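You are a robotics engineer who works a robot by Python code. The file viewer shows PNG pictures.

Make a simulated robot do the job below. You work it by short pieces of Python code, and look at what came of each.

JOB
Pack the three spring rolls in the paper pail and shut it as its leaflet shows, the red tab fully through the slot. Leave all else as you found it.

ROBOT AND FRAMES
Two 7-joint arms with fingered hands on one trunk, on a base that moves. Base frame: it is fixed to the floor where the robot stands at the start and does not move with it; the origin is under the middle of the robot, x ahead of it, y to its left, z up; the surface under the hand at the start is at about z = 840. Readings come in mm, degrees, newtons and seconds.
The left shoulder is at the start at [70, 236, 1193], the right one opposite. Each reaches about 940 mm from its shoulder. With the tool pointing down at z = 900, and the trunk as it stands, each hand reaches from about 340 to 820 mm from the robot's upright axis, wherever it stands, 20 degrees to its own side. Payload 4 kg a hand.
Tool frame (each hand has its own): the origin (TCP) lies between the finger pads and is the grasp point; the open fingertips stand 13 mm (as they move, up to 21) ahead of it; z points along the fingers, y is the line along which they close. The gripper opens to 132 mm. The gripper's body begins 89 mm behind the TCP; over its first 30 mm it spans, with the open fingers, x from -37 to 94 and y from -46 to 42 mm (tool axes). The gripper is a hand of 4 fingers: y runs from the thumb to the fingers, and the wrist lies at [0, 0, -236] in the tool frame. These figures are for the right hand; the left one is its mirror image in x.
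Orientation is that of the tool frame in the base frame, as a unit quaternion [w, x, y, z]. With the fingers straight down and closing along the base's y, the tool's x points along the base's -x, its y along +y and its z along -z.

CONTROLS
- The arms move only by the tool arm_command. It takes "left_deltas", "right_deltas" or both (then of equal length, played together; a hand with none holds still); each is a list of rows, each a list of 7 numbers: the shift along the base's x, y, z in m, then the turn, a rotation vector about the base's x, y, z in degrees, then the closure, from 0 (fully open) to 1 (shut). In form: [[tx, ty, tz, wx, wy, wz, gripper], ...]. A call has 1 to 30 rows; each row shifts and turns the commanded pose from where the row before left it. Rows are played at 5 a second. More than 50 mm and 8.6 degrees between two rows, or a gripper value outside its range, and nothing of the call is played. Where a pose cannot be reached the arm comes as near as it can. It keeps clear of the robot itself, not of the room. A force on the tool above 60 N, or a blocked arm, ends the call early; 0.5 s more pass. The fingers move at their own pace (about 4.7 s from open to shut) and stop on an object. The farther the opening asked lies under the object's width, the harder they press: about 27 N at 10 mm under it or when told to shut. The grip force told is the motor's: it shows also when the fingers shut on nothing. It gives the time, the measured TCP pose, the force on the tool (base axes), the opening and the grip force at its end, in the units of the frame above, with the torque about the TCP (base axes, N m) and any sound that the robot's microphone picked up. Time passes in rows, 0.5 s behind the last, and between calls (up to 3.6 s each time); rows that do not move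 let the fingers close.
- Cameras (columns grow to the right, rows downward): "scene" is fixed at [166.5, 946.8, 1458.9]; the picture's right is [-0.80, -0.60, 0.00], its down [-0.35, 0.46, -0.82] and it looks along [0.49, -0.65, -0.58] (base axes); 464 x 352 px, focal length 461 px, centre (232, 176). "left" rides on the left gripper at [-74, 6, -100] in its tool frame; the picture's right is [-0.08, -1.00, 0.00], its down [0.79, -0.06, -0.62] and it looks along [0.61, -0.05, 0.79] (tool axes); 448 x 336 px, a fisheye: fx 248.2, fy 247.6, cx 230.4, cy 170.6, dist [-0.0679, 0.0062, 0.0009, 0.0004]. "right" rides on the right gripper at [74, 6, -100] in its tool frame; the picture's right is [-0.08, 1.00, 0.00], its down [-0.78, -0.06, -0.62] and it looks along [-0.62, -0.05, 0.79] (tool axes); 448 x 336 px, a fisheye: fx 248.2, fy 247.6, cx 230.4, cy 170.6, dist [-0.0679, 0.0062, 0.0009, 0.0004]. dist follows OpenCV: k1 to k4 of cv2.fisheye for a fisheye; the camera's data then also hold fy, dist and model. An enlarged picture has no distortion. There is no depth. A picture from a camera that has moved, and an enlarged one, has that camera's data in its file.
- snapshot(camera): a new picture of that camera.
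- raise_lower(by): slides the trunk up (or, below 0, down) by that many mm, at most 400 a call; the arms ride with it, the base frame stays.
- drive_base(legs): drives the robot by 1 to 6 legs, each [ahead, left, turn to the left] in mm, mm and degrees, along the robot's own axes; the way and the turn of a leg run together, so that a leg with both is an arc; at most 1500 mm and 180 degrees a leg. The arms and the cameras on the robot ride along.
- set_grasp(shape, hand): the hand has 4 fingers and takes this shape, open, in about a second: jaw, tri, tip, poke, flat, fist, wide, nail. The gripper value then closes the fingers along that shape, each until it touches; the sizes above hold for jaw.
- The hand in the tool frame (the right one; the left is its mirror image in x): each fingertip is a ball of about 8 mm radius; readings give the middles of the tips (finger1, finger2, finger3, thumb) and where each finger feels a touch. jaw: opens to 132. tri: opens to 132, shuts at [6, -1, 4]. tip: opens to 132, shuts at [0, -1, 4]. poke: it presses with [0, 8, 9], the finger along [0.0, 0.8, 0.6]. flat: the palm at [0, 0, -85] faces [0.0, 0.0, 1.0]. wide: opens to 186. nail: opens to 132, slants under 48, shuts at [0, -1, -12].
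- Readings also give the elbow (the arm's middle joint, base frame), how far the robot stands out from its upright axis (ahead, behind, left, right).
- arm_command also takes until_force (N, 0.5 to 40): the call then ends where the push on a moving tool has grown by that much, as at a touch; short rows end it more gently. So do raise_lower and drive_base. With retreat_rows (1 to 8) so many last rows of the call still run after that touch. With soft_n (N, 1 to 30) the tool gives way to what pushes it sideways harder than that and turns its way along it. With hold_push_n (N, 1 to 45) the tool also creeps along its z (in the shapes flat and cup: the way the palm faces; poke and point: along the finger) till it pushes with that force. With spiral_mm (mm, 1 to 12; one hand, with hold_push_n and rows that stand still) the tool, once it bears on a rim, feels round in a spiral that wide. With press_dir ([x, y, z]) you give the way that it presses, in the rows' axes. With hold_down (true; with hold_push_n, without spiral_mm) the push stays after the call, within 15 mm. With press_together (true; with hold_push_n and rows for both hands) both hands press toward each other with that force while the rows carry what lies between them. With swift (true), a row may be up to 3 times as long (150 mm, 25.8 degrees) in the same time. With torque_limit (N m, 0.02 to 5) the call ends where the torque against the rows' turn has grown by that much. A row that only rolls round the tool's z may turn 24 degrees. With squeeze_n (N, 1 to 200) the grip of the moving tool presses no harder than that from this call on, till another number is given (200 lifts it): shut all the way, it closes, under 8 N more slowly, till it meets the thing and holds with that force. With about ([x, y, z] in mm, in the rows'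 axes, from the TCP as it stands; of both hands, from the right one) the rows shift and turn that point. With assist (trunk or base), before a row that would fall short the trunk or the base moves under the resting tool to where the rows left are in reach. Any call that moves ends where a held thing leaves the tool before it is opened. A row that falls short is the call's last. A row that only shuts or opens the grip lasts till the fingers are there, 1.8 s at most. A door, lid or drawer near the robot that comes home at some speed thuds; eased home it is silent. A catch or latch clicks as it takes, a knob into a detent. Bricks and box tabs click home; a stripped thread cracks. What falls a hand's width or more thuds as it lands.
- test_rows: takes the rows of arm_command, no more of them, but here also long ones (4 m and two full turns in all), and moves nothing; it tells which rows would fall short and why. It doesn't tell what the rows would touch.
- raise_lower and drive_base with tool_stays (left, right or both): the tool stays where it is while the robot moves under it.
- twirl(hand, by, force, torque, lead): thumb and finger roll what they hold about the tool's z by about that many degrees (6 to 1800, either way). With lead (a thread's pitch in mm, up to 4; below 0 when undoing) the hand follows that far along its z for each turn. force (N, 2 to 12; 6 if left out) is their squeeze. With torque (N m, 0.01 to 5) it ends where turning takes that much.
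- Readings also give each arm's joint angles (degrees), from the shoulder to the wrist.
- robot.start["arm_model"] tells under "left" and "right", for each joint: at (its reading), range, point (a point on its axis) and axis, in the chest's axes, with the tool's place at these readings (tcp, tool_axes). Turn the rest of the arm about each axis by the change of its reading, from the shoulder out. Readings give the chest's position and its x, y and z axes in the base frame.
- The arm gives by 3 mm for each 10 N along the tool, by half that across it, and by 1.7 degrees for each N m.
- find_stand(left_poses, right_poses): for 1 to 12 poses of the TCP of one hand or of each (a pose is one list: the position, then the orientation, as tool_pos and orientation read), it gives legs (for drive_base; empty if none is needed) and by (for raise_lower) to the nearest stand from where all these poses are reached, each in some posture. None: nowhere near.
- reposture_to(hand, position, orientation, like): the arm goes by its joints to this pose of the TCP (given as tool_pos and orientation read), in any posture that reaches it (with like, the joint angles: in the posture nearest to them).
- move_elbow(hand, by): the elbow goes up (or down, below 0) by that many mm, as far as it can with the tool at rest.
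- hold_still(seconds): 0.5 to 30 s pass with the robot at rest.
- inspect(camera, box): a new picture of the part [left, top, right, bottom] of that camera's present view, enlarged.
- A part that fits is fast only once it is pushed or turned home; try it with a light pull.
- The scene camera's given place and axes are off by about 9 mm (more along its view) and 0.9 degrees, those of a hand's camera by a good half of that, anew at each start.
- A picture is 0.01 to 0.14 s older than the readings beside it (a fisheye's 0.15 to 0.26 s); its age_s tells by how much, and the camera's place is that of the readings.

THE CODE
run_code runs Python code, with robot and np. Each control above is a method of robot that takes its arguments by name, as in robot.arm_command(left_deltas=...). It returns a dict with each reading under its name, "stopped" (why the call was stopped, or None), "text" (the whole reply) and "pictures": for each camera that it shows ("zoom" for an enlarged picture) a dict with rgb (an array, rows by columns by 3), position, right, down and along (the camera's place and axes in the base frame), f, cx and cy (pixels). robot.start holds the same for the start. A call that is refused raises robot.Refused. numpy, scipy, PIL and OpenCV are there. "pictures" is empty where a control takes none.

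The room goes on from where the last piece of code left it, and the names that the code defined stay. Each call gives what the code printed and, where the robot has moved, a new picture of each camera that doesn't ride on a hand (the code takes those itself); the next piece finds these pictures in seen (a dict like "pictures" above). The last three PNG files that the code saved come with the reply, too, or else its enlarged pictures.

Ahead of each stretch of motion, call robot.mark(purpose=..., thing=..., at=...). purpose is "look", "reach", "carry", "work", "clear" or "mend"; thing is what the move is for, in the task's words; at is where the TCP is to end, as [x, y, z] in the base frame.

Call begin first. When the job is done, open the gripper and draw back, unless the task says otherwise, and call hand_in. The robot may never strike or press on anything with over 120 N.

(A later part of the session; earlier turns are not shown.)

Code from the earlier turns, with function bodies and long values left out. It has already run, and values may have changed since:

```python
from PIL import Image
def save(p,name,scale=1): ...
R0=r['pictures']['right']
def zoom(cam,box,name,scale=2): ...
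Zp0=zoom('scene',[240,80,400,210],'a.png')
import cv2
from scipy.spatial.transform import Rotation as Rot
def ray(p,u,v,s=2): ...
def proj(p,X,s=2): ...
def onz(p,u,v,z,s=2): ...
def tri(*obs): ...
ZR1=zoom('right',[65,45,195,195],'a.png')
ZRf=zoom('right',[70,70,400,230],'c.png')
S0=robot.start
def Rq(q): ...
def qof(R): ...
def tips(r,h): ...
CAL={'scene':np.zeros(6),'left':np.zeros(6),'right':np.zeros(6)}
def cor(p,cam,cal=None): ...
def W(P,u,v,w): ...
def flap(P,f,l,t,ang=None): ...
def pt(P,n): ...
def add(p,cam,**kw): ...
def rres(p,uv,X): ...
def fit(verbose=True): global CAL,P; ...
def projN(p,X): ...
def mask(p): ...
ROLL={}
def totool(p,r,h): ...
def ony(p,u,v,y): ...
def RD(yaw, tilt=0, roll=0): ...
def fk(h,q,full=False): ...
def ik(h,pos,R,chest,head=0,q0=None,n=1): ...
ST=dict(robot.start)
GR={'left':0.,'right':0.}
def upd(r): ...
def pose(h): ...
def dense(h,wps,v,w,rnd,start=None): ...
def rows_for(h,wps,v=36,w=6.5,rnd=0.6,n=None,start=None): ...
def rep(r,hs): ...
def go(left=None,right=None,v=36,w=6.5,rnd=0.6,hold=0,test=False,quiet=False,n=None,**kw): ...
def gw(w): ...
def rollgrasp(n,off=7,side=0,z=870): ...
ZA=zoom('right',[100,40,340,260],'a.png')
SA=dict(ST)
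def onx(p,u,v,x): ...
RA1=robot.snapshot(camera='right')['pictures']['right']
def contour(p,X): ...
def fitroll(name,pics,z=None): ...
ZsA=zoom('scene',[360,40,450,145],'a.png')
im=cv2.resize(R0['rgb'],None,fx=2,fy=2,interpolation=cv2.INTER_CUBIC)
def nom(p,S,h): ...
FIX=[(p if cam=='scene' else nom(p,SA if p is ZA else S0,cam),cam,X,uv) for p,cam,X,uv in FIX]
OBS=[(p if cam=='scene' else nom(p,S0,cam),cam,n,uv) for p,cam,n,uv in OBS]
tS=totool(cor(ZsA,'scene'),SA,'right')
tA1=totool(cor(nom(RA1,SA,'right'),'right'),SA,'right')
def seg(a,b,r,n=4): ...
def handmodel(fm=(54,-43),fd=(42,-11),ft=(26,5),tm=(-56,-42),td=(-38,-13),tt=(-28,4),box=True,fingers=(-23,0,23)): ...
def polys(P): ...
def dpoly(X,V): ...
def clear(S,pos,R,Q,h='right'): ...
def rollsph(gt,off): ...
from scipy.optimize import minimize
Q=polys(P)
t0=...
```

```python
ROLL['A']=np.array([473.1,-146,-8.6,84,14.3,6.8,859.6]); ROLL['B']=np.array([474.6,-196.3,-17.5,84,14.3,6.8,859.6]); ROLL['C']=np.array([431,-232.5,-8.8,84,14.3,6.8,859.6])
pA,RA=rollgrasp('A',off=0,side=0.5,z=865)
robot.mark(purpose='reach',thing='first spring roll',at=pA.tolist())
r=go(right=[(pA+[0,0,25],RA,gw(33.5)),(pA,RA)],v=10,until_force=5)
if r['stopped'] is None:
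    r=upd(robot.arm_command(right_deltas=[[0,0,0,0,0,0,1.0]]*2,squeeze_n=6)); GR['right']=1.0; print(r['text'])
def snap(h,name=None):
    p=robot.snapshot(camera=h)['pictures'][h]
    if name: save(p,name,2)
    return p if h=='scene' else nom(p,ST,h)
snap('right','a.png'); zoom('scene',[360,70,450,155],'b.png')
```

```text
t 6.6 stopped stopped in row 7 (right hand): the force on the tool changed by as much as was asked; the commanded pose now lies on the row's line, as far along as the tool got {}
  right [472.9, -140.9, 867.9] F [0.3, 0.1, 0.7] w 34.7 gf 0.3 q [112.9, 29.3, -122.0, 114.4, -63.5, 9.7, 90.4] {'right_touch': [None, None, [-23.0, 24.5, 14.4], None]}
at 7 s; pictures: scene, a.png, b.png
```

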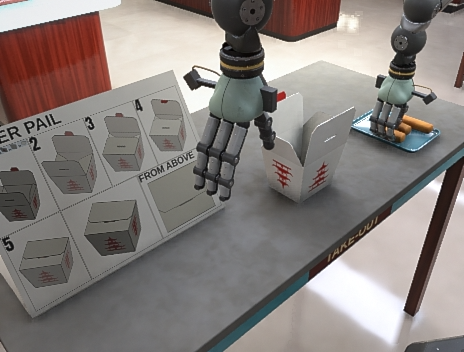

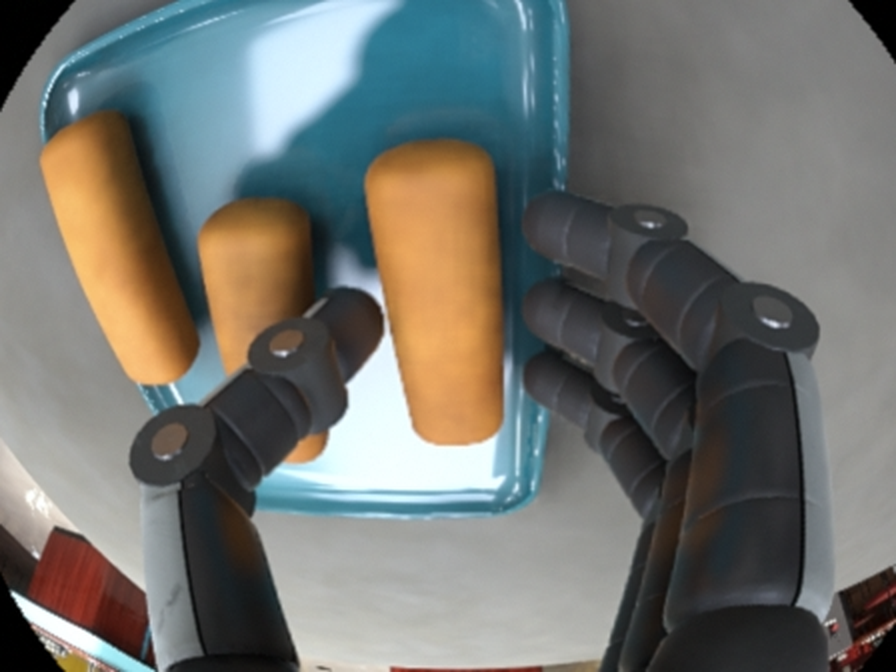

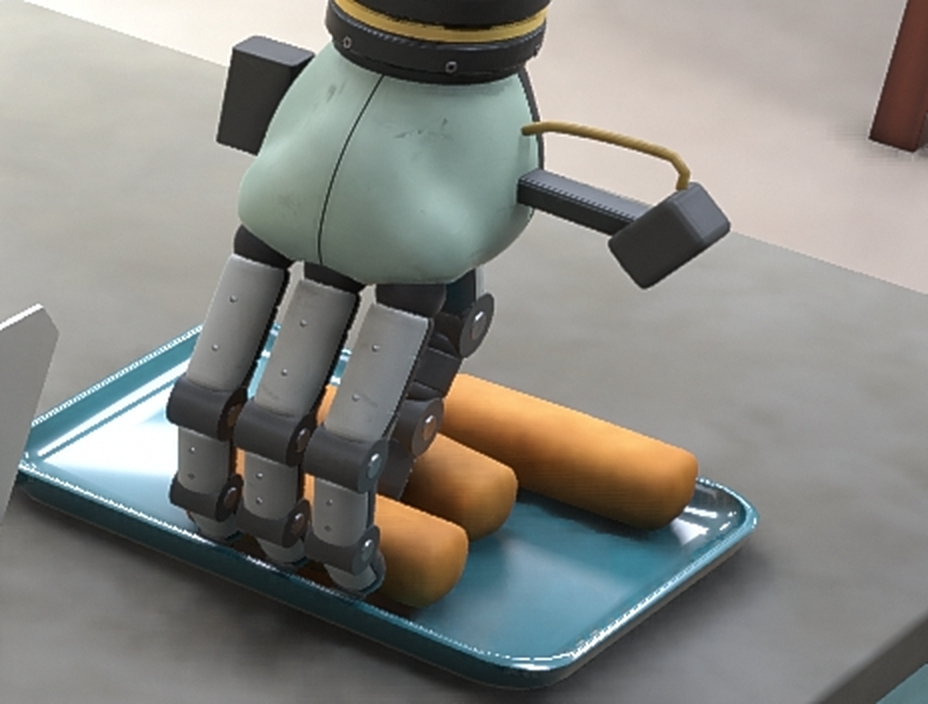

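```python
r=robot.snapshot(camera='right'); print({k:v for k,v in r.items() if k!='pictures'})
p=r['pictures']['right']; print(totool(p,ST,'right')['position'])
x=fitroll('A',[cor(nom(p,ST,'right'),'right')],z=859.6)
x=fitroll('A',[cor(p,'right')],z=859.6)
x=fitroll('A',[cor(nom(ZA,SA,'right'),'right')],z=859.6)
x=fitroll('A',[cor(nom(ZR1,S0,'right'),'right')],z=859.6)
for S in (S0,SA,ST):
    T,RT=fk('right',S['right_joint angles']); print(np.array(S['chest position'])+np.array(S['chest axes']).T@T,S['right_tool_pos'],S['right_orientation'])
print(ST['text'])
```

```text
{'stopped': None, 'text': 'taken', 'taken': ''}
[ 73.9   4.4 -99.9]
A [ 473.4 -143.8   -8.5   80.    13.8    4.2  859.6] 0.24
A [ 473.2 -145.4   -8.5   79.9   13.8    4.2  859.6] 0.24
A [ 473.5 -146.    -8.6   84.6   14.3    7.4  859.6] 0.19
A [ 473.6 -145.5   -8.6   83.1   14.5    6.   859.6] 0.22
[ 404.9  -42.8 1046.9] [407.6, -42.2, 1045.9] [-0.001, 0.0, 1.0, 0.0]
[ 477.1 -148.5  911.3] [480.5, -148.3, 909.7] [-0.001, 0.075, 0.997, -0.001]
[ 470.1 -142.1  870. ] [472.9, -140.9, 867.9] [0.0, 0.075, 0.997, -0.001]
time: 6.6
left_tool_pos: [516.2, 448.4, 1065.4]
left_orientation: [-0.001, 0.0, 1.0, -0.001]
left_force: [0.3, -0.6, -0.3]
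left_ft_torque: [-0.02, -0.01, 0.0]
left_gripper_width: 131.5
left_finger_force: 0.2
left_shape: jaw
left_fingertips: [[-23.5, 74.6, 5.8], [-0.3, 74.0, 4.6], [22.9, 74.9, 5.0], [-0.3, -76.4, 3.3]]
left_joint angles: [-24.4, 142.5, 11.7, 94.3, -61.0, 44.3, -146.1]
left_elbow: [214.1, 439.2, 1436.4]
right_tool_pos: [472.9, -140.9, 867.9]
right_orientation: [0.0, 0.075, 0.997, -0.001]
right_force: [0.3, 0.1, 0.7]
right_ft_torque: [0.05, -0.05, -0.03]
right_gripper_width: 34.7
right_finger_force: 0.3
right_shape: jaw
right_fingertips: [[23.0, 25.2, 6.1], [1.3, 25.0, 4.5], [-23.4, 25.0, 5.3], [-0.4, -26.7, 4.2]]
right_touch: [-, -, [-23.0, 24.5, 14.4], -]
right_joint angles: [112.9, 29.3, -122.0, 114.4, -63.5, 9.7, 90.4]
right_elbow: [368.0, -380.5, 1302.6]
right joints allow a turn about the tool's z of: [80.0, -270.0]
trunk travel left (down, up): [-673.0, 267.0]
robot x, y, heading: [-0.2, 0.5, 0.0]
stands out: [617.0, 288.0, 532.0, 459.0]
chest position: [3.8, 2.0, 1192.9]
chest axes: [[1.0, 0.0, -0.0033], [0.0, 1.0, -0.0009], [0.0033, 0.0009, 1.0]]
stopped in row 7 (right hand): the force on the tool changed by as much as was asked; the commanded pose now lies on the row's line, as far along as the tool got
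at 7 s; pictures: none, as the robot has not moved
```

```python
r=upd(robot.arm_command(right_deltas=[[0,-0.002,0,0,0,0,1.0],[0,0,-0.001,0,0,0,1.0],[0,0,0,0,0,0,1.0],[0,0,0,0,0,0,1.0]],squeeze_n=6)); GR['right']=1.0; rep(r,['right']); print(r['right_fingertips'])
snap('right','a.png')
c=cor(Zp0,'scene'); cs=cor(robot.start['pictures']['scene'],'scene')
a=onz(cs,225,207,842,1); b=onz(cs,32,317,842,1); e=(b-a)/np.linalg.norm(b-a)
o,d=ray(cs,173,70,1); print('leaflet top corner',o+d*((a-o)@e)/(d@e))
```

```text
t 7.8 stopped None {}
  right [471.8, -144.0, 868.0] F [0.0, -0.6, 0.4] w 27.1 gf 6.1 q [112.9, 29.5, -122.1, 114.4, -63.6, 9.7, 90.3] {'right_mean force': [0.32, 0.11, 0.42], 'right_touch': [[23.0, 13.8, 3.9], [-0.3, 13.1, 4.4], [-23.1, 13.3, 4.6], [0.5, -14.0, 3.3]]}
[[22.8, 21.4, 5.2], [-0.4, 19.6, 5.4], [-22.3, 20.7, 4.8], [-0.4, -21.4, 3.5]]
leaflet top corner [ 792.9  296.1 1104.9]
at 8 s; pictures: scene, a.png
```

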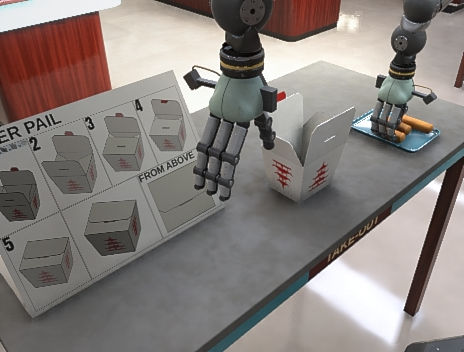

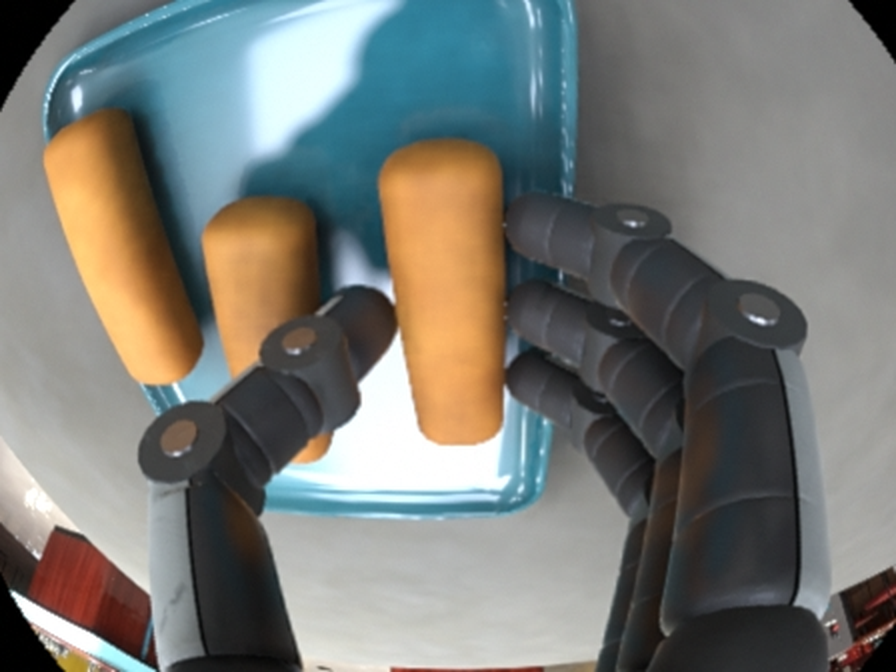

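```python
robot.mark(purpose='carry',thing='first spring roll',at=W(P,0,0,-40).tolist())
p,R=pose('right')
r=go(right=[(p+[0,0,40],),(p+[10,20,208],)],v=32)
if r['stopped'] is None and r['right_gripper_width']>20:
    r=upd(robot.drive_base(legs=[[36,250,-11]])); print(r['text'])
snap('right','a.png'); snap('left','b.png')
```

```text
t 10.0 stopped None {}
  right [485.7, -126.2, 1077.4] F [0.3, 1.0, -0.4] w 25.6 gf 5.9 q [138.7, 25.4, -119.5, 108.2, -70.7, 38.8, 86.6] {'right_touch': [[23.2, 13.1, 4.5], [0.0, 13.3, 4.0], [-23.4, 12.6, 4.6], [0.5, -12.6, 2.8]]}
time: 12.5
left_tool_pos: [652.1, 593.0, 1066.5]
left_orientation: [-0.001, 0.092, 0.996, -0.001]
left_force: [-0.4, -0.1, -0.6]
left_ft_torque: [0.0, -0.03, -0.02]
left_gripper_width: 131.5
left_finger_force: 0.1
left_shape: jaw
left_fingertips: [[-23.5, 74.6, 5.8], [-0.3, 74.0, 4.6], [22.9, 74.9, 5.0], [-0.3, -76.4, 3.3]]
left_joint angles: [-24.4, 142.6, 11.7, 94.3, -61.0, 44.4, -146.1]
left_elbow: [351.5, 638.7, 1435.1]
right_tool_pos: [513.9, 33.1, 1078.0]
right_orientation: [0.001, 0.168, 0.986, 0.0]
right_force: [0.2, -0.3, -0.5]
right_ft_torque: [0.03, 0.04, 0.01]
right_gripper_width: 23.8
right_finger_force: 6.4
right_shape: jaw
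right_fingertips: [[22.9, 18.3, 5.8], [0.0, 19.6, 5.2], [-22.9, 18.2, 5.0], [-0.4, -21.4, 3.5]]
right_touch: [[22.3, 12.3, 5.1], [0.6, 12.3, 5.1], [-23.3, 10.5, 5.1], [-0.6, -12.7, 2.9]]
right_joint angles: [138.7, 25.5, -119.5, 108.2, -70.8, 38.8, 86.6]
right_elbow: [282.0, -164.0, 1423.8]
trunk travel left (down, up): [-672.0, 268.0]
robot x, y, heading: [56.4, 244.7, -10.7]
stands out: [617.0, 288.0, 532.0, 434.0]
chest position: [64.9, 247.6, 1191.1]
chest axes: [[0.9828, -0.1848, -0.0034], [0.1848, 0.9828, -0.0011], [0.0036, 0.0004, 1.0]]
at 12 s; pictures: scene, a.png, b.png
```

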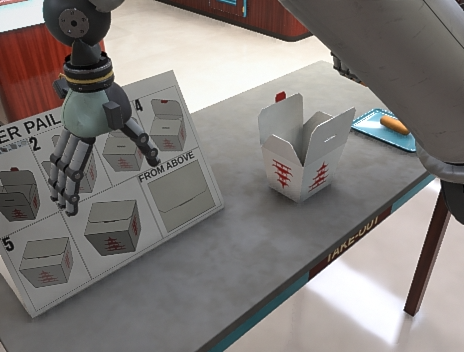

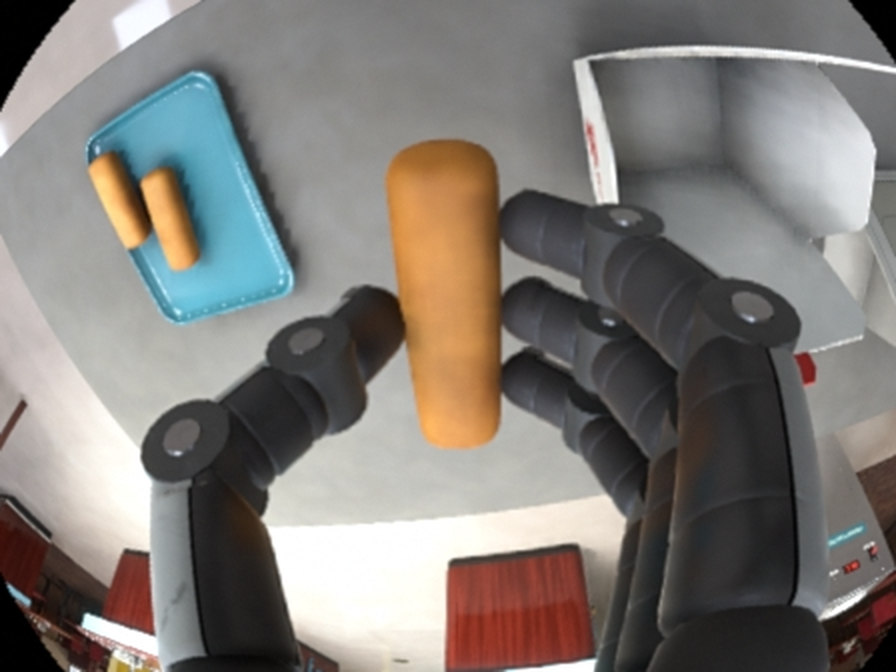

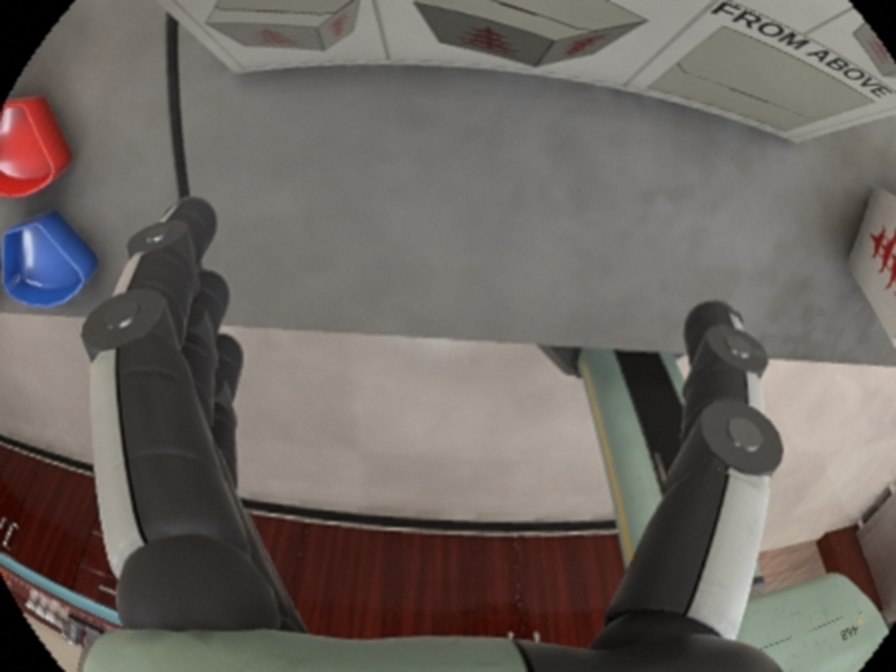

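```python
S1=dict(ST)
def hz(h,box,name): return nom(zoom(h,box,name),ST,h)
Zs2=zoom('scene',[235,85,375,205],'a.png')
ZR2=hz('right',[275,15,448,200],'b.png')
ZR2b=hz('right',[370,130,448,210],'c.png')
```

```text
at 12 s; pictures: a.png, b.png, c.png
```

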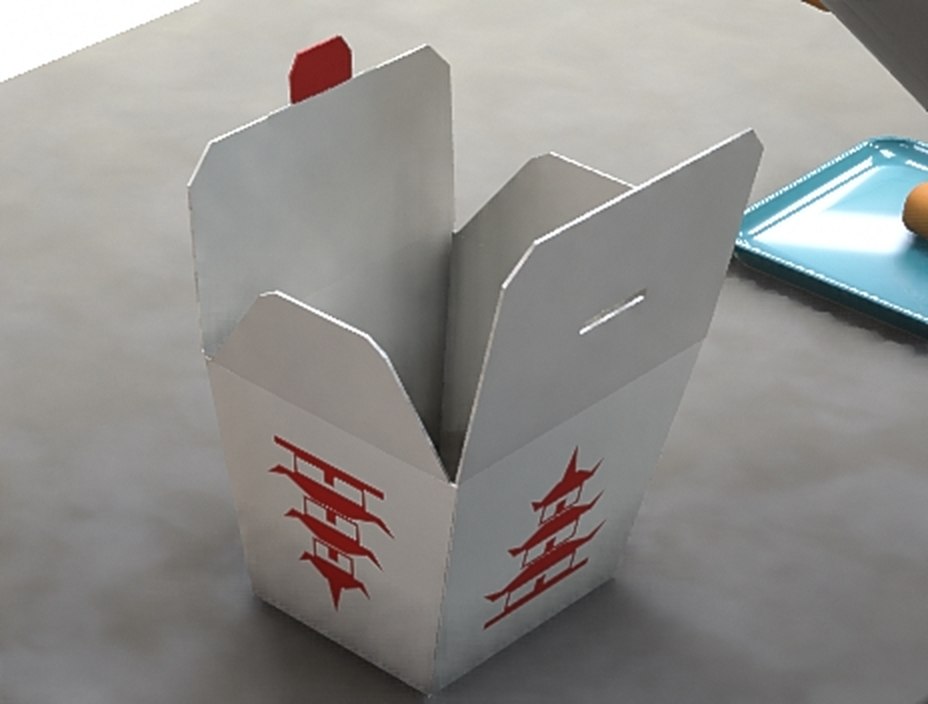

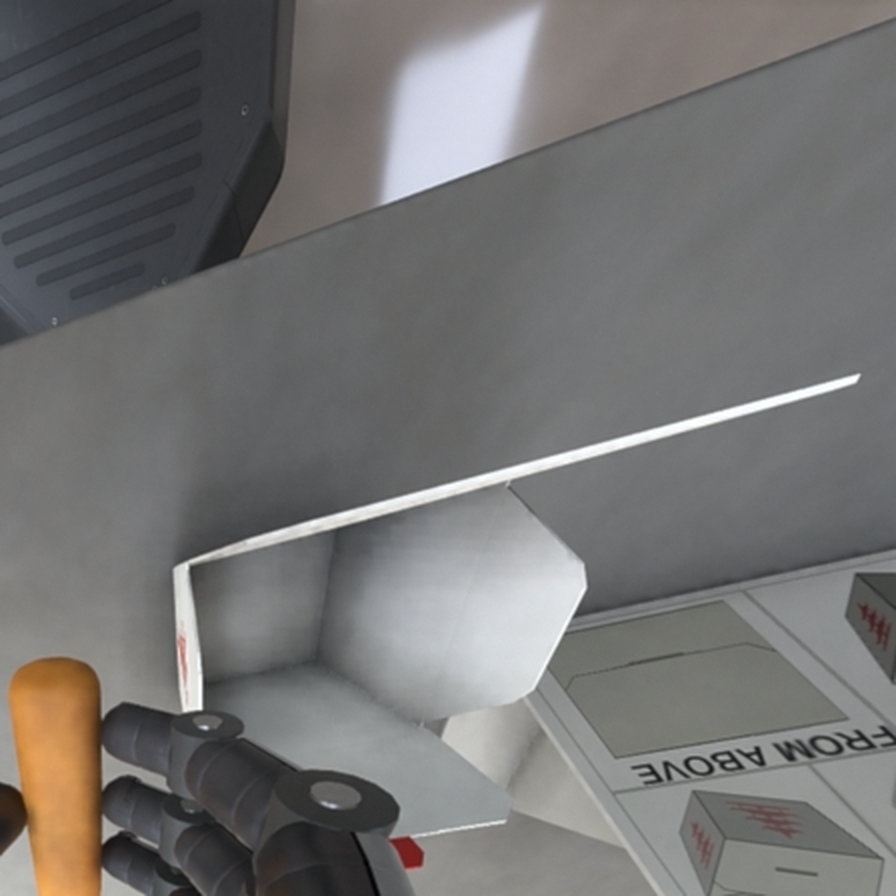

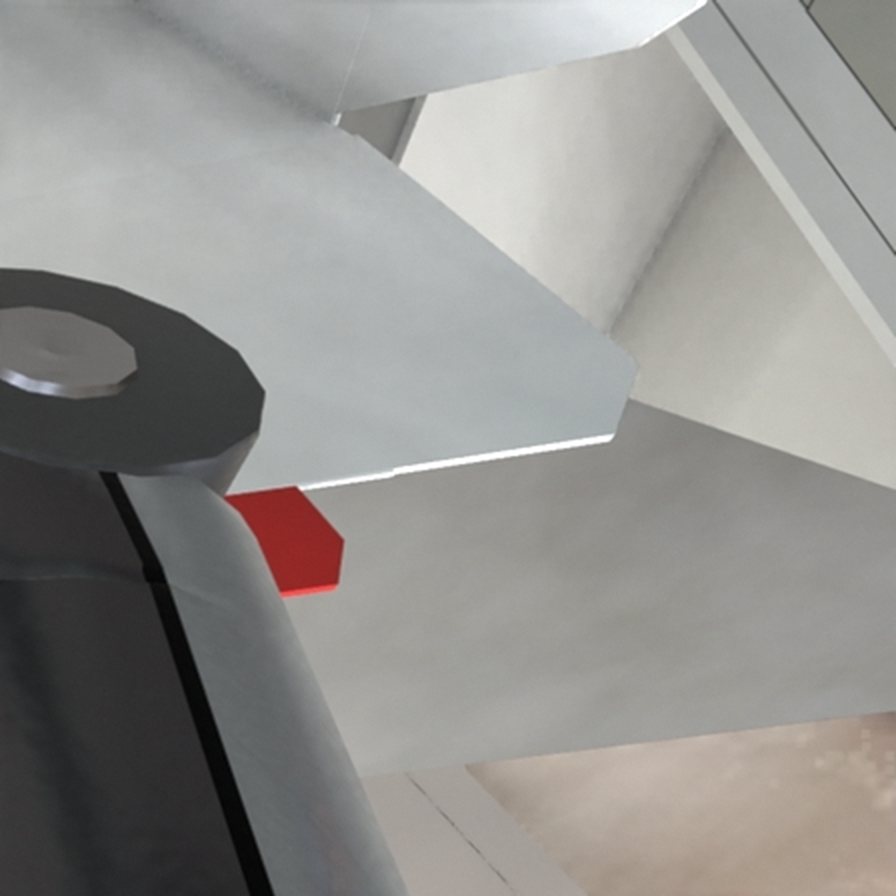

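```python
add(Zs2,'scene',r_FL=(206,357),cham_FL=(189,186),top_FL=(211,141),top_FR=(429,45),troot_L=(291,104),troot_R=(353,77),ttop_L=(298,53),ttop_R=(340,35),side_FL=(275,292))
add(ZR2,'right',r_NR=(176,567),top_NL=(858,378),side_NL=(586,587),side_FL=(533,691),b_FL=(316,660))
add(ZR2b,'right',r_FL=(336,121),cham_FL=(638,362),top_FL=(613,438),troot_L=(300,488),ttop_L=(338,587))
fit(); Q=polys(P)
HM=handmodel(fm=(52,-44),fd=(41,-12),ft=(25,5),tm=(-54,-44),td=(-37,-14),tt=(-27,4))
S=np.r_[HM,rollsph(0,-1)]
def best_at(w,x0,S):
    def con(x): return np.array(list(clear(S,W(P,x[0],x[1],w),RD(P['yaw']+x[2],x[3],x[4]),Q).values()))-x[5]
    s=minimize(lambda x:-x[5]+.002*x[4]**2,[*x0,0],constraints={'type':'ineq','fun':con},bounds=[(a-10,a+10) for a in x0]+[(-20,20)],method='SLSQP',options={'maxiter':40}); return s.x
for w in (-38,-44,-50):
    for x0 in ([-8,5,-22,13,-5],[-5,-7,24,11,0]): print(w,best_at(w,x0,S))
```

```text
{'scene': [2.19, -1.87, 20.31, 0.7, 0.11, 1.03], 'left': [0.29, 4.24, -3.42, 0.41, -0.06, 0.02], 'right': [1.18, -0.28, 7.75, -0.39, 0.04, -0.06]}
{'cx': 558.5, 'cy': 163.5, 'yaw': -10.8, 'z0': 842.9, 'ax': 43.8, 'ay': 53.9, 'bx': 58.0, 'by': 70.3, 'h': 104.8, 'aN': 98.7, 'aF': 98.1, 'aL': 95.8, 'aR': 96.6, 'LN': 94.6, 'LF': 79.7, 'LS': 45.5, 'ch': 11.9, 'sw': 17.2, 'sd': 41.6, 'ws': 21.1, 'tw': 16.1, 'tl': 17.6}
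[('scene', 'b_NL', 1.0), ('scene', 'b_FL', 0.3), ('scene', 'b_NR', 0.8), ('scene', 'r_NL', 1.0), ('scene', 'r_NR', 0.8), ('scene', 'r_FR', 1.5), ('scene', 'cham_NL', 0.9), ('scene', 'top_NL', 0.5), ('scene', 'top_NR', 0.3), ('scene', 'cham_NR', 0.3), ('scene', 'slot_L', 0.6), ('scene', 'slot_R', 0.4), ('scene', 'side_NL', 0.5), ('scene', 'side_FR', 0.9), ('scene', 'top_FR', 0.5), ('scene', 'cham_FR', 0.5), ('scene', 'troot_R', 0.3), ('scene', 'ttop_R', 0.6), ('left', 'b_NL', 1.2), ('left', 'b_FL', 3.4), ('left', 'r_NL', 1.1), ('left', 'r_FL', 0.5), ('left', 'r_FR', 1.1), ('left', 'r_NR', 2.6), ('left', 'side_NL', 0.4), ('left', 'side_FL', 0.7), ('left', 'side_FR', 0.7), ('left', 'side_NR', 0.2), ('left', 'top_NL', 0.8), ('left', 'cham_NL', 0.7), ('right', 'b_NR', 0.2), ('right', 'b_FR', 1.1), ('right', 'r_FR', 0.8), ('scene', 'r_FL', 1.3), ('scene', 'cham_FL', 1.1), ('scene', 'top_FL', 0.4), ('scene', 'top_FR', 1.0), ('scene', 'troot_L', 0.6), ('scene', 'troot_R', 0.3), ('scene', 'ttop_L', 0.3), ('scene', 'ttop_R', 0.3), ('scene', 'side_FL', 0.5), ('right', 'r_NR', 3.5), ('right', 'top_NL', 0.7), ('right', 'side_NL', 0.2), ('right', 'side_FL', 0.4), ('right', 'b_FL', 1.1), ('right', 'r_FL', 1.1), ('right', 'cham_FL', 1.0), ('right', 'top_FL', 0.3), ('right', 'troot_L', 0.2), ('right', 'ttop_L', 0.1)]
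[('scene', 0.4), ('scene', 0.7), ('scene', 0.6), ('scene', 0.3), ('scene', 0.6), ('scene', 0.5), ('scene', 0.8), ('right', 0.7), ('right', 0.9), ('right', 1.2), ('right', 0.7), ('left', 1.2), ('left', 0.9), ('left', 1.0), ('left', 1.1), ('right', 0.3), ('right', 0.4), ('right', 0.8), ('right', 1.5)]
-38 [ -7.8   5.  -22.2  13.5  -8.6   2.6]
-38 [ -5.5 -11.   25.6  12.5   3.1   2.3]
-44 [ -8.9   5.  -23.8  14.6  -7.7   1. ]
-44 [-6.7 -7.  26.5 13.   1.4  0.6]
-50 [ -9.1   5.  -24.2  14.4  -6.6   0.1]
-50 [-7.  -7.  26.8 12.6  0.1 -0.4]
at 12 s; pictures: none, as the robot has not moved
```

```python
Rp=RD(P['yaw']-23,14,-7)
for w_ in (130,100,70,40,10,-20,-42):
    c=clear(S,W(P,-8.5,5,w_),Rp,Q); k=min(c,key=c.get); print(w_,k,round(c[k],1))
def pathclear(h,wps,S,Q,v=36,w=6.5,rnd=.6,n=None,skip=()):
    p,R=pose(h); out=[]
    for row in rows_for(h,wps,v,w,rnd,n):
        for j in range(2):
            p=p+np.array(row[:3])*500; R=Rot.from_rotvec(np.radians(row[3:6])/2)*R
            c={k:x for k,x in clear(S,p,R,Q,h).items() if k not in skip}; k=min(c,key=c.get); out.append((k,round(c[k])))
    return out
wp=[(W(P,-8.5,5,130),RD(P['yaw']-20,10,-5)),(W(P,-8.5,5,60),Rp),(W(P,-8.5,5,-5),Rp)]
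print(pathclear('right',wp,S,Q,v=28,rnd=1.2))
t=go(right=wp,v=28,rnd=1.2,test=True)
if 'every row' in t['text']:
    robot.mark(purpose='carry',thing='first spring roll',at=W(P,-8.5,5,-42).tolist())
    go(right=wp,v=28,rnd=1.2,hold=1); print(wp[-1][0])
    snap('right','a.png'); zoom('scene',[225,45,385,205],'b.png')
```

```text
130 fN 37.9
100 fN 22.3
70 fN 17.7
40 fF 13.1
10 fN 8.6
-20 wN 4.4
-42 fF 0.9
[('fN', 55), ('fN', 52), ('fN', 48), ('fN', 43), ('fN', 36), ('fN', 31), ('fN', 30), ('fN', 31), ('fN', 32), ('fN', 33), ('fN', 31), ('fN', 30), ('fN', 26), ('fN', 23), ('fN', 21), ('fN', 19), ('fN', 17), ('fN', 15), ('fN', 13), ('fN', 11), ('fN', 10), ('fN', 8), ('wN', 7), ('wN', 6)]
12 rows: every row is in reach
right fingertips at the last pose, as now bent (base frame): [[543.0, 198.0, 945.0], [561.0, 185.0, 939.0], [579.0, 172.0, 933.0], [538.0, 152.0, 936.0]]
t 15.3 stopped None {}
  right [552.9, 171.0, 941.2] F [-0.7, 0.5, -0.5] w 23.9 gf 5.5 q [112.9, 14.4, -113.4, 94.1, -59.2, 32.4, 107.9] {'right_touch': [[22.4, 12.3, 5.3], [0.2, 10.9, 5.1], [-22.4, 11.2, 4.9], [0.0, -12.9, 3.1]]}
[551.1 170.  942.7]
at 15 s; pictures: scene, a.png, b.png
```

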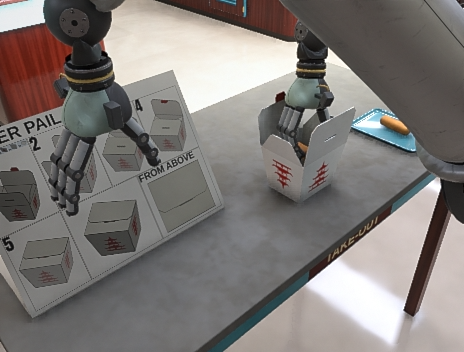

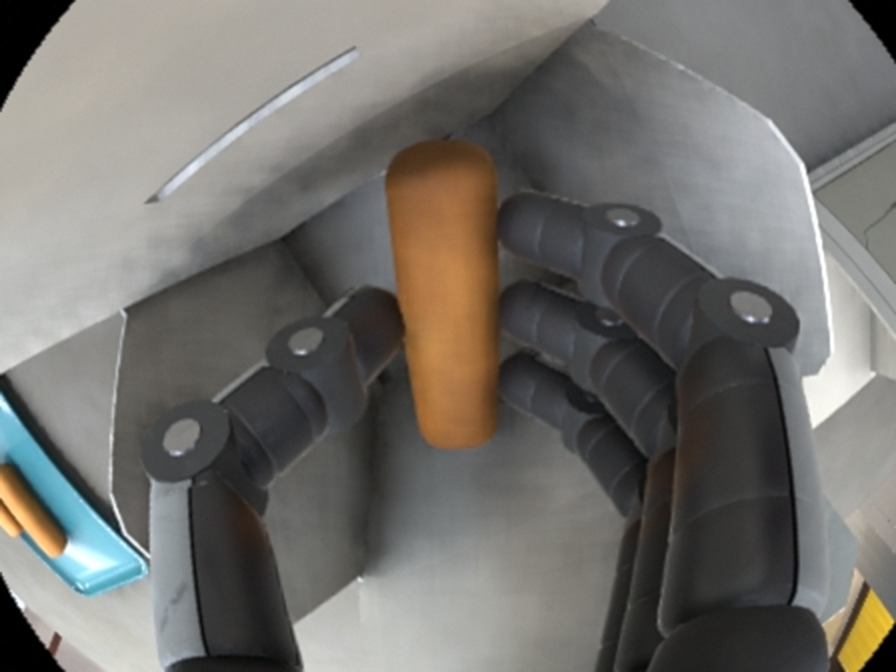

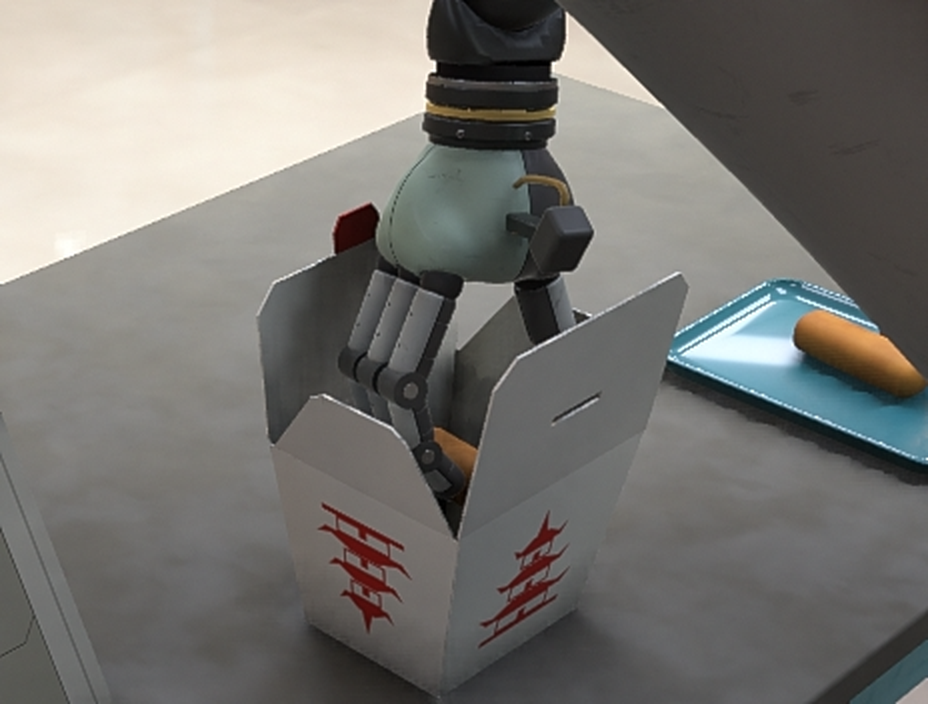

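```python
S2=dict(ST); R2=snap('right'); Zslot=hz('right',[55,5,200,125],'c.png')
def loc(X,P_=None):
    P_=P_ or P; a=np.radians(P_['yaw']); d=np.array(X)-W(P_,0,0,0); return np.array([d[0]*np.cos(a)+d[1]*np.sin(a),-d[0]*np.sin(a)+d[1]*np.cos(a),d[2]])
def onflap(p,u,v,f,ang=None,P_=None):
    P_=P_ or P; o,d=ray(p,u,v); O=flap(P_,f,0,0,ang); a=flap(P_,f,1,0,ang)-O; b=flap(P_,f,0,1,ang)-O
    return np.linalg.solve(np.array([a,b,-d]).T,o-O)[:2]
c=cor(R2,'right'); print([onflap(c,*uv,'N') for uv in [(145,203),(158,201),(355,47),(358,57),(124,312),(594,20)]])
print([proj(c,pt(P,k)) for k in ('r_NR','r_NL','r_FR')])
r=go(right=[(W(P,-8.5,5,-42),Rp)],v=8,until_force=3)
snap('right','a.png'); zoom('scene',[225,45,385,205],'b.png')
```

```text
[array([ 40.7, -15.3]), array([ 37.5, -15.1]), array([40.8, 19.5]), array([36.8, 19.2]), array([ -6.4, -66.2]), array([-5.2, 70. ])]
[array([103. , 325.7]), array([601.4,  12.4]), array([353.1, 597.6])]
t 17.2 stopped None {}
  right [550.0, 168.4, 905.7] F [0.1, 0.7, -0.5] w 23.9 gf 6.3 q [110.1, 14.1, -115.7, 94.5, -56.5, 29.4, 108.1] {'right_touch': [[22.7, 12.3, 4.8], [-0.2, 11.0, 5.5], [-23.5, 11.1, 5.4], [0.0, -13.8, 3.0]]}
at 17 s; pictures: scene, c.png, a.png, b.png
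```

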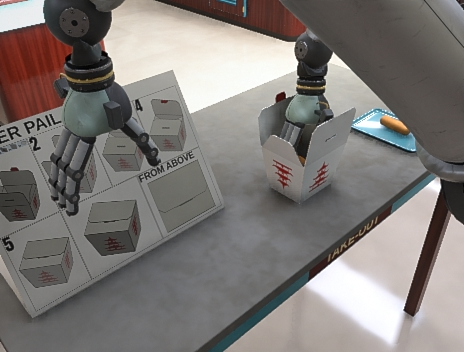

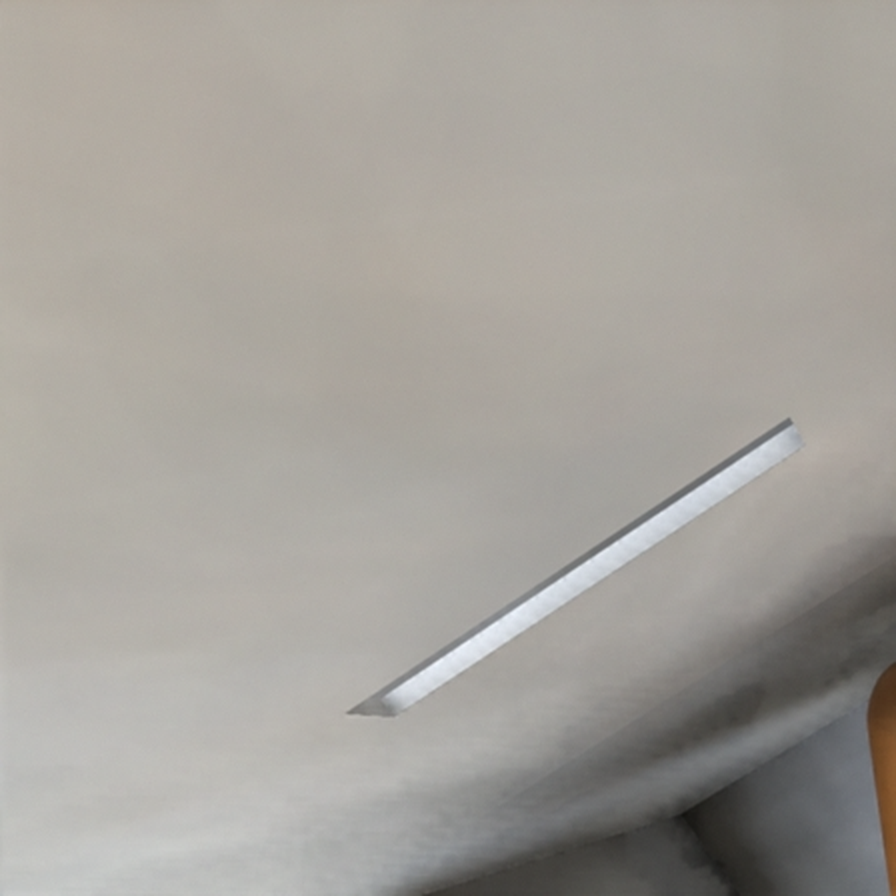

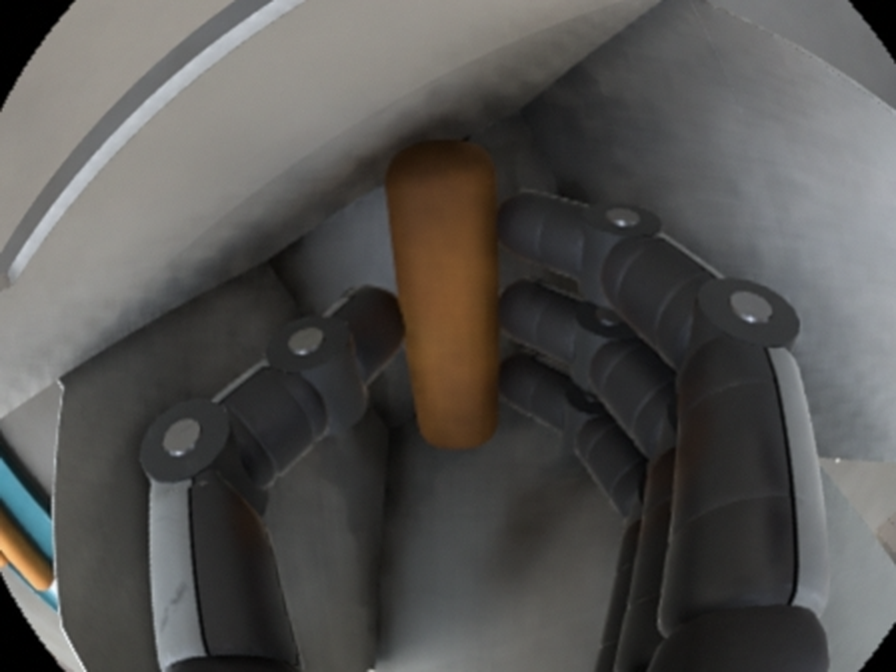

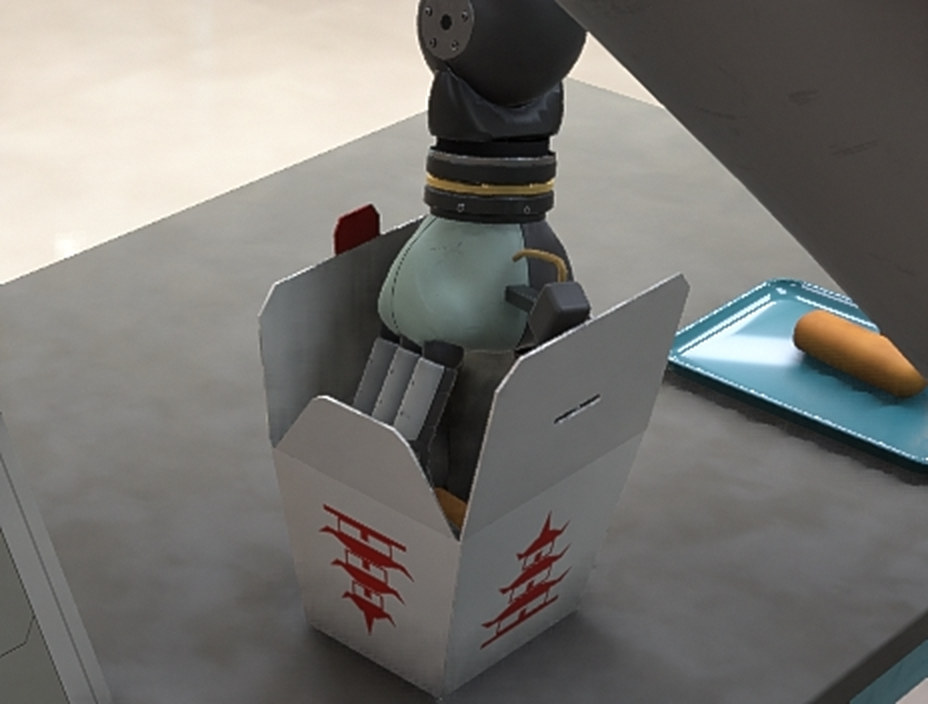

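```python
robot.mark(purpose='clear',thing='first spring roll',at=W(P,-8.5,5,130).tolist())
def grip(h,g,n=2,**kw):
    r=upd(robot.arm_command(**{h+'_deltas':[[0,0,0,0,0,0,g]]*n},**kw)); GR[h]=g; rep(r,[h]); return r
r=grip('right',gw(33),1); print([l for l in r['text'].split('\n') if not l.startswith(('left','right','chest','trunk','robot','stands'))])
snap('right','a.png')
ZRt=None
```

```text
t 18.5 stopped None {}
  right [550.0, 168.5, 906.0] F [0.7, -0.1, 0.1] w 32.3 gf 0.1 q [110.1, 14.1, -115.7, 94.5, -56.5, 29.3, 108.1] {'right_mean force': [0.02, -0.07, -0.17]}
['time: 18.5']
at 18 s; pictures: scene, a.png
```

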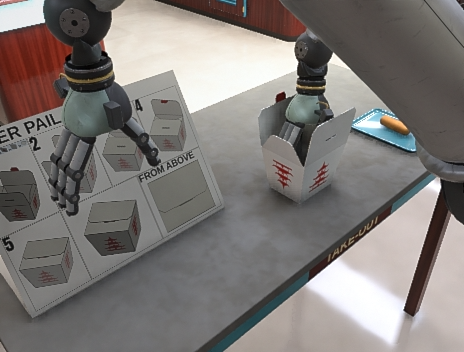

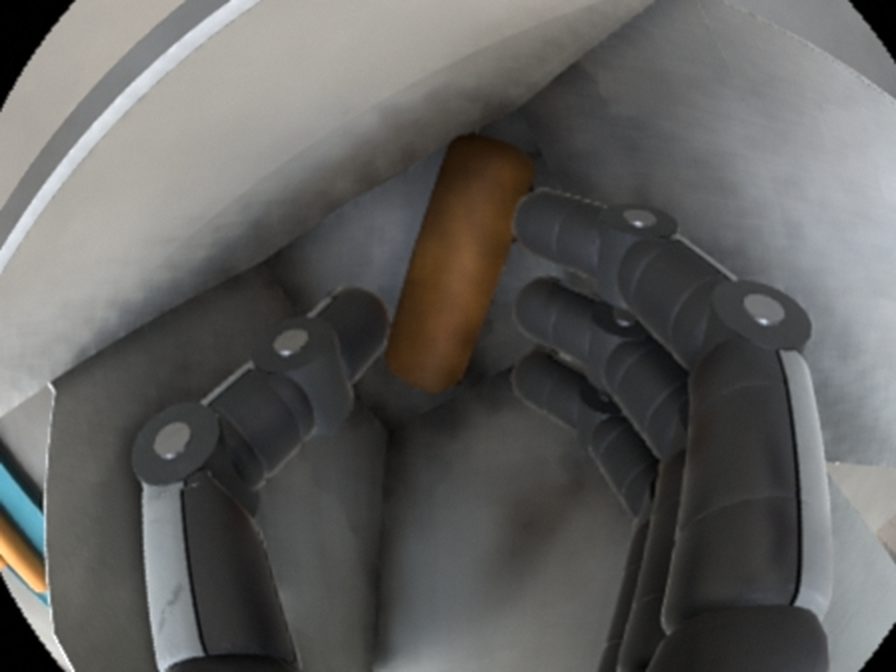

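```python
f1=dict(R2); f1.update({k:ZR2[k] for k in ('position','right','down','along')}); f1=cor(f1,'right')
a,b=onz(f1,160,172,860),onz(f1,183,266,860); print('B',a,b,(a+b)/2,np.degrees(np.arctan2(*(b-a)[[1,0]])))
ROLL['B'][:3]=[*((a+b)/2)[:2],np.degrees(np.arctan2(*(b-a)[[1,0]]))]
a,b=onz(f1,103,157,860),onz(f1,137,245,860); print('C',a,b,(a+b)/2,np.degrees(np.arctan2(*(b-a)[[1,0]])))
pB,RB=rollgrasp('B',off=12,z=915)
wp=[(W(P,-8.5,5,50),Rp),(W(P,-10,0,135),RD(P['yaw']-15,8,-4)),(W(P,-15,-120,125),RD(P['yaw']-10,3,0)),(pB+[0,15,60],RB,gw(38)),(pB,RB)]
print(pathclear('right',wp,HM,Q,v=36,rnd=1.0))
t=go(right=wp,rnd=1.0,test=True)
```

```text
B [ 436.5 -179.7  860. ] [ 513.4 -214.5  860. ] [ 475.  -197.1  860. ] -24.37220701111621
C [ 390.7 -223.1  860. ] [ 473.4 -245.   860. ] [ 432. -234.  860.] -14.840415313496647
[('fF', 3), ('fR', 4), ('fR', 6), ('fR', 8), ('fF', 11), ('fF', 13), ('fF', 20), ('tab', 28), ('tab', 36), ('fN', 41), ('fN', 44), ('fN', 48), ('fN', 48), ('fN', 48), ('fN', 46), ('fN', 44), ('fN', 42), ('fN', 46), ('fN', 50), ('fN', 59), ('fN', 65), ('fN', 74), ('fN', 85), ('fR', 96), ('fR', 107), ('fR', 119), ('fR', 133), ('fR', 145), ('fR', 157), ('fR', 171), ('fR', 184), ('fR', 197), ('fR', 206), ('fR', 215), ('fR', 220), ('fR', 225), ('fR', 228), ('fR', 230)]
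19 rows: every row is in reach
right fingertips at the last pose, as now bent (base frame): [[474.0, -171.0, 910.0], [495.0, -180.0, 910.0], [516.0, -190.0, 910.0], [475.0, -226.0, 912.0]]
at 18 s; pictures: scene
```

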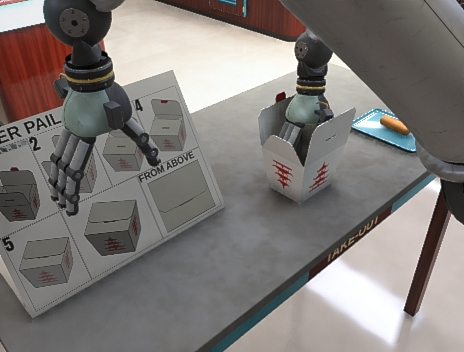

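```python
R3=snap('right','a.png'); S3=dict(ST); c=cor(R3,'right')
print([loc(onz(c,*uv,860)) for uv in [(492,160),(424,372)]],[loc(onz(c,*uv,845)) for uv in [(388,428)]])
ROLL['B'][:3]=[474.6,-196.5,-17.5]
pB,RB=rollgrasp('B',off=10,side=3,z=915); RB=RD(-17.5,0,8)
wp=[(W(P,-8.5,5,50),Rp),(W(P,-10,0,125),RD(P['yaw']-15,8,-4)),(W(P,-15,-120,115),RD(P['yaw']-10,3,0)),(pB+[0,15,50],RB,gw(36)),(pB,RB)]
robot.mark(purpose='reach',thing='second spring roll',at=(pB-[0,0,49]).tolist())
r=go(right=wp,rnd=1.0,v=33,hold=1); print(pB)
RB1=snap('right','b.png'); ZB=hz('right',[100,10,340,240],'c.png'); SB=dict(ST)
for n in 'BC': fitroll(n,[cor(ZB,'right'),cor(nom(ZR1,S0,'right'),'right')]); fitroll(n,[cor(ZB,'right')],z=860)
```

```text
[array([-33.7,  34.9, -87.7]), array([ 18.6, -19.9, -87.7])] [array([  39.9,  -49.4, -102.7])]
t 23.1 stopped None {}
  right [483.6, -196.1, 913.7] F [-0.5, -0.3, -0.2] w 35.7 gf 0.1 q [126.8, 47.2, -136.8, 108.3, -72.4, 13.4, 59.6] {}
[ 485.3 -195.7  915. ]
B [ 474.5 -197.7  -18.3   80.    14.2    3.2  858.5] 0.23
B [ 473.3 -197.1  -18.2   77.6   14.1    0.9  860. ] 0.19
C [ 431.3 -233.6   -9.2   86.1   15.1    8.   857.3] 0.19
C [ 431.1 -232.3   -9.4   84.8   14.9    8.5  860. ] 0.15
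at 23 s; pictures: scene, a.png, b.png, c.png
```

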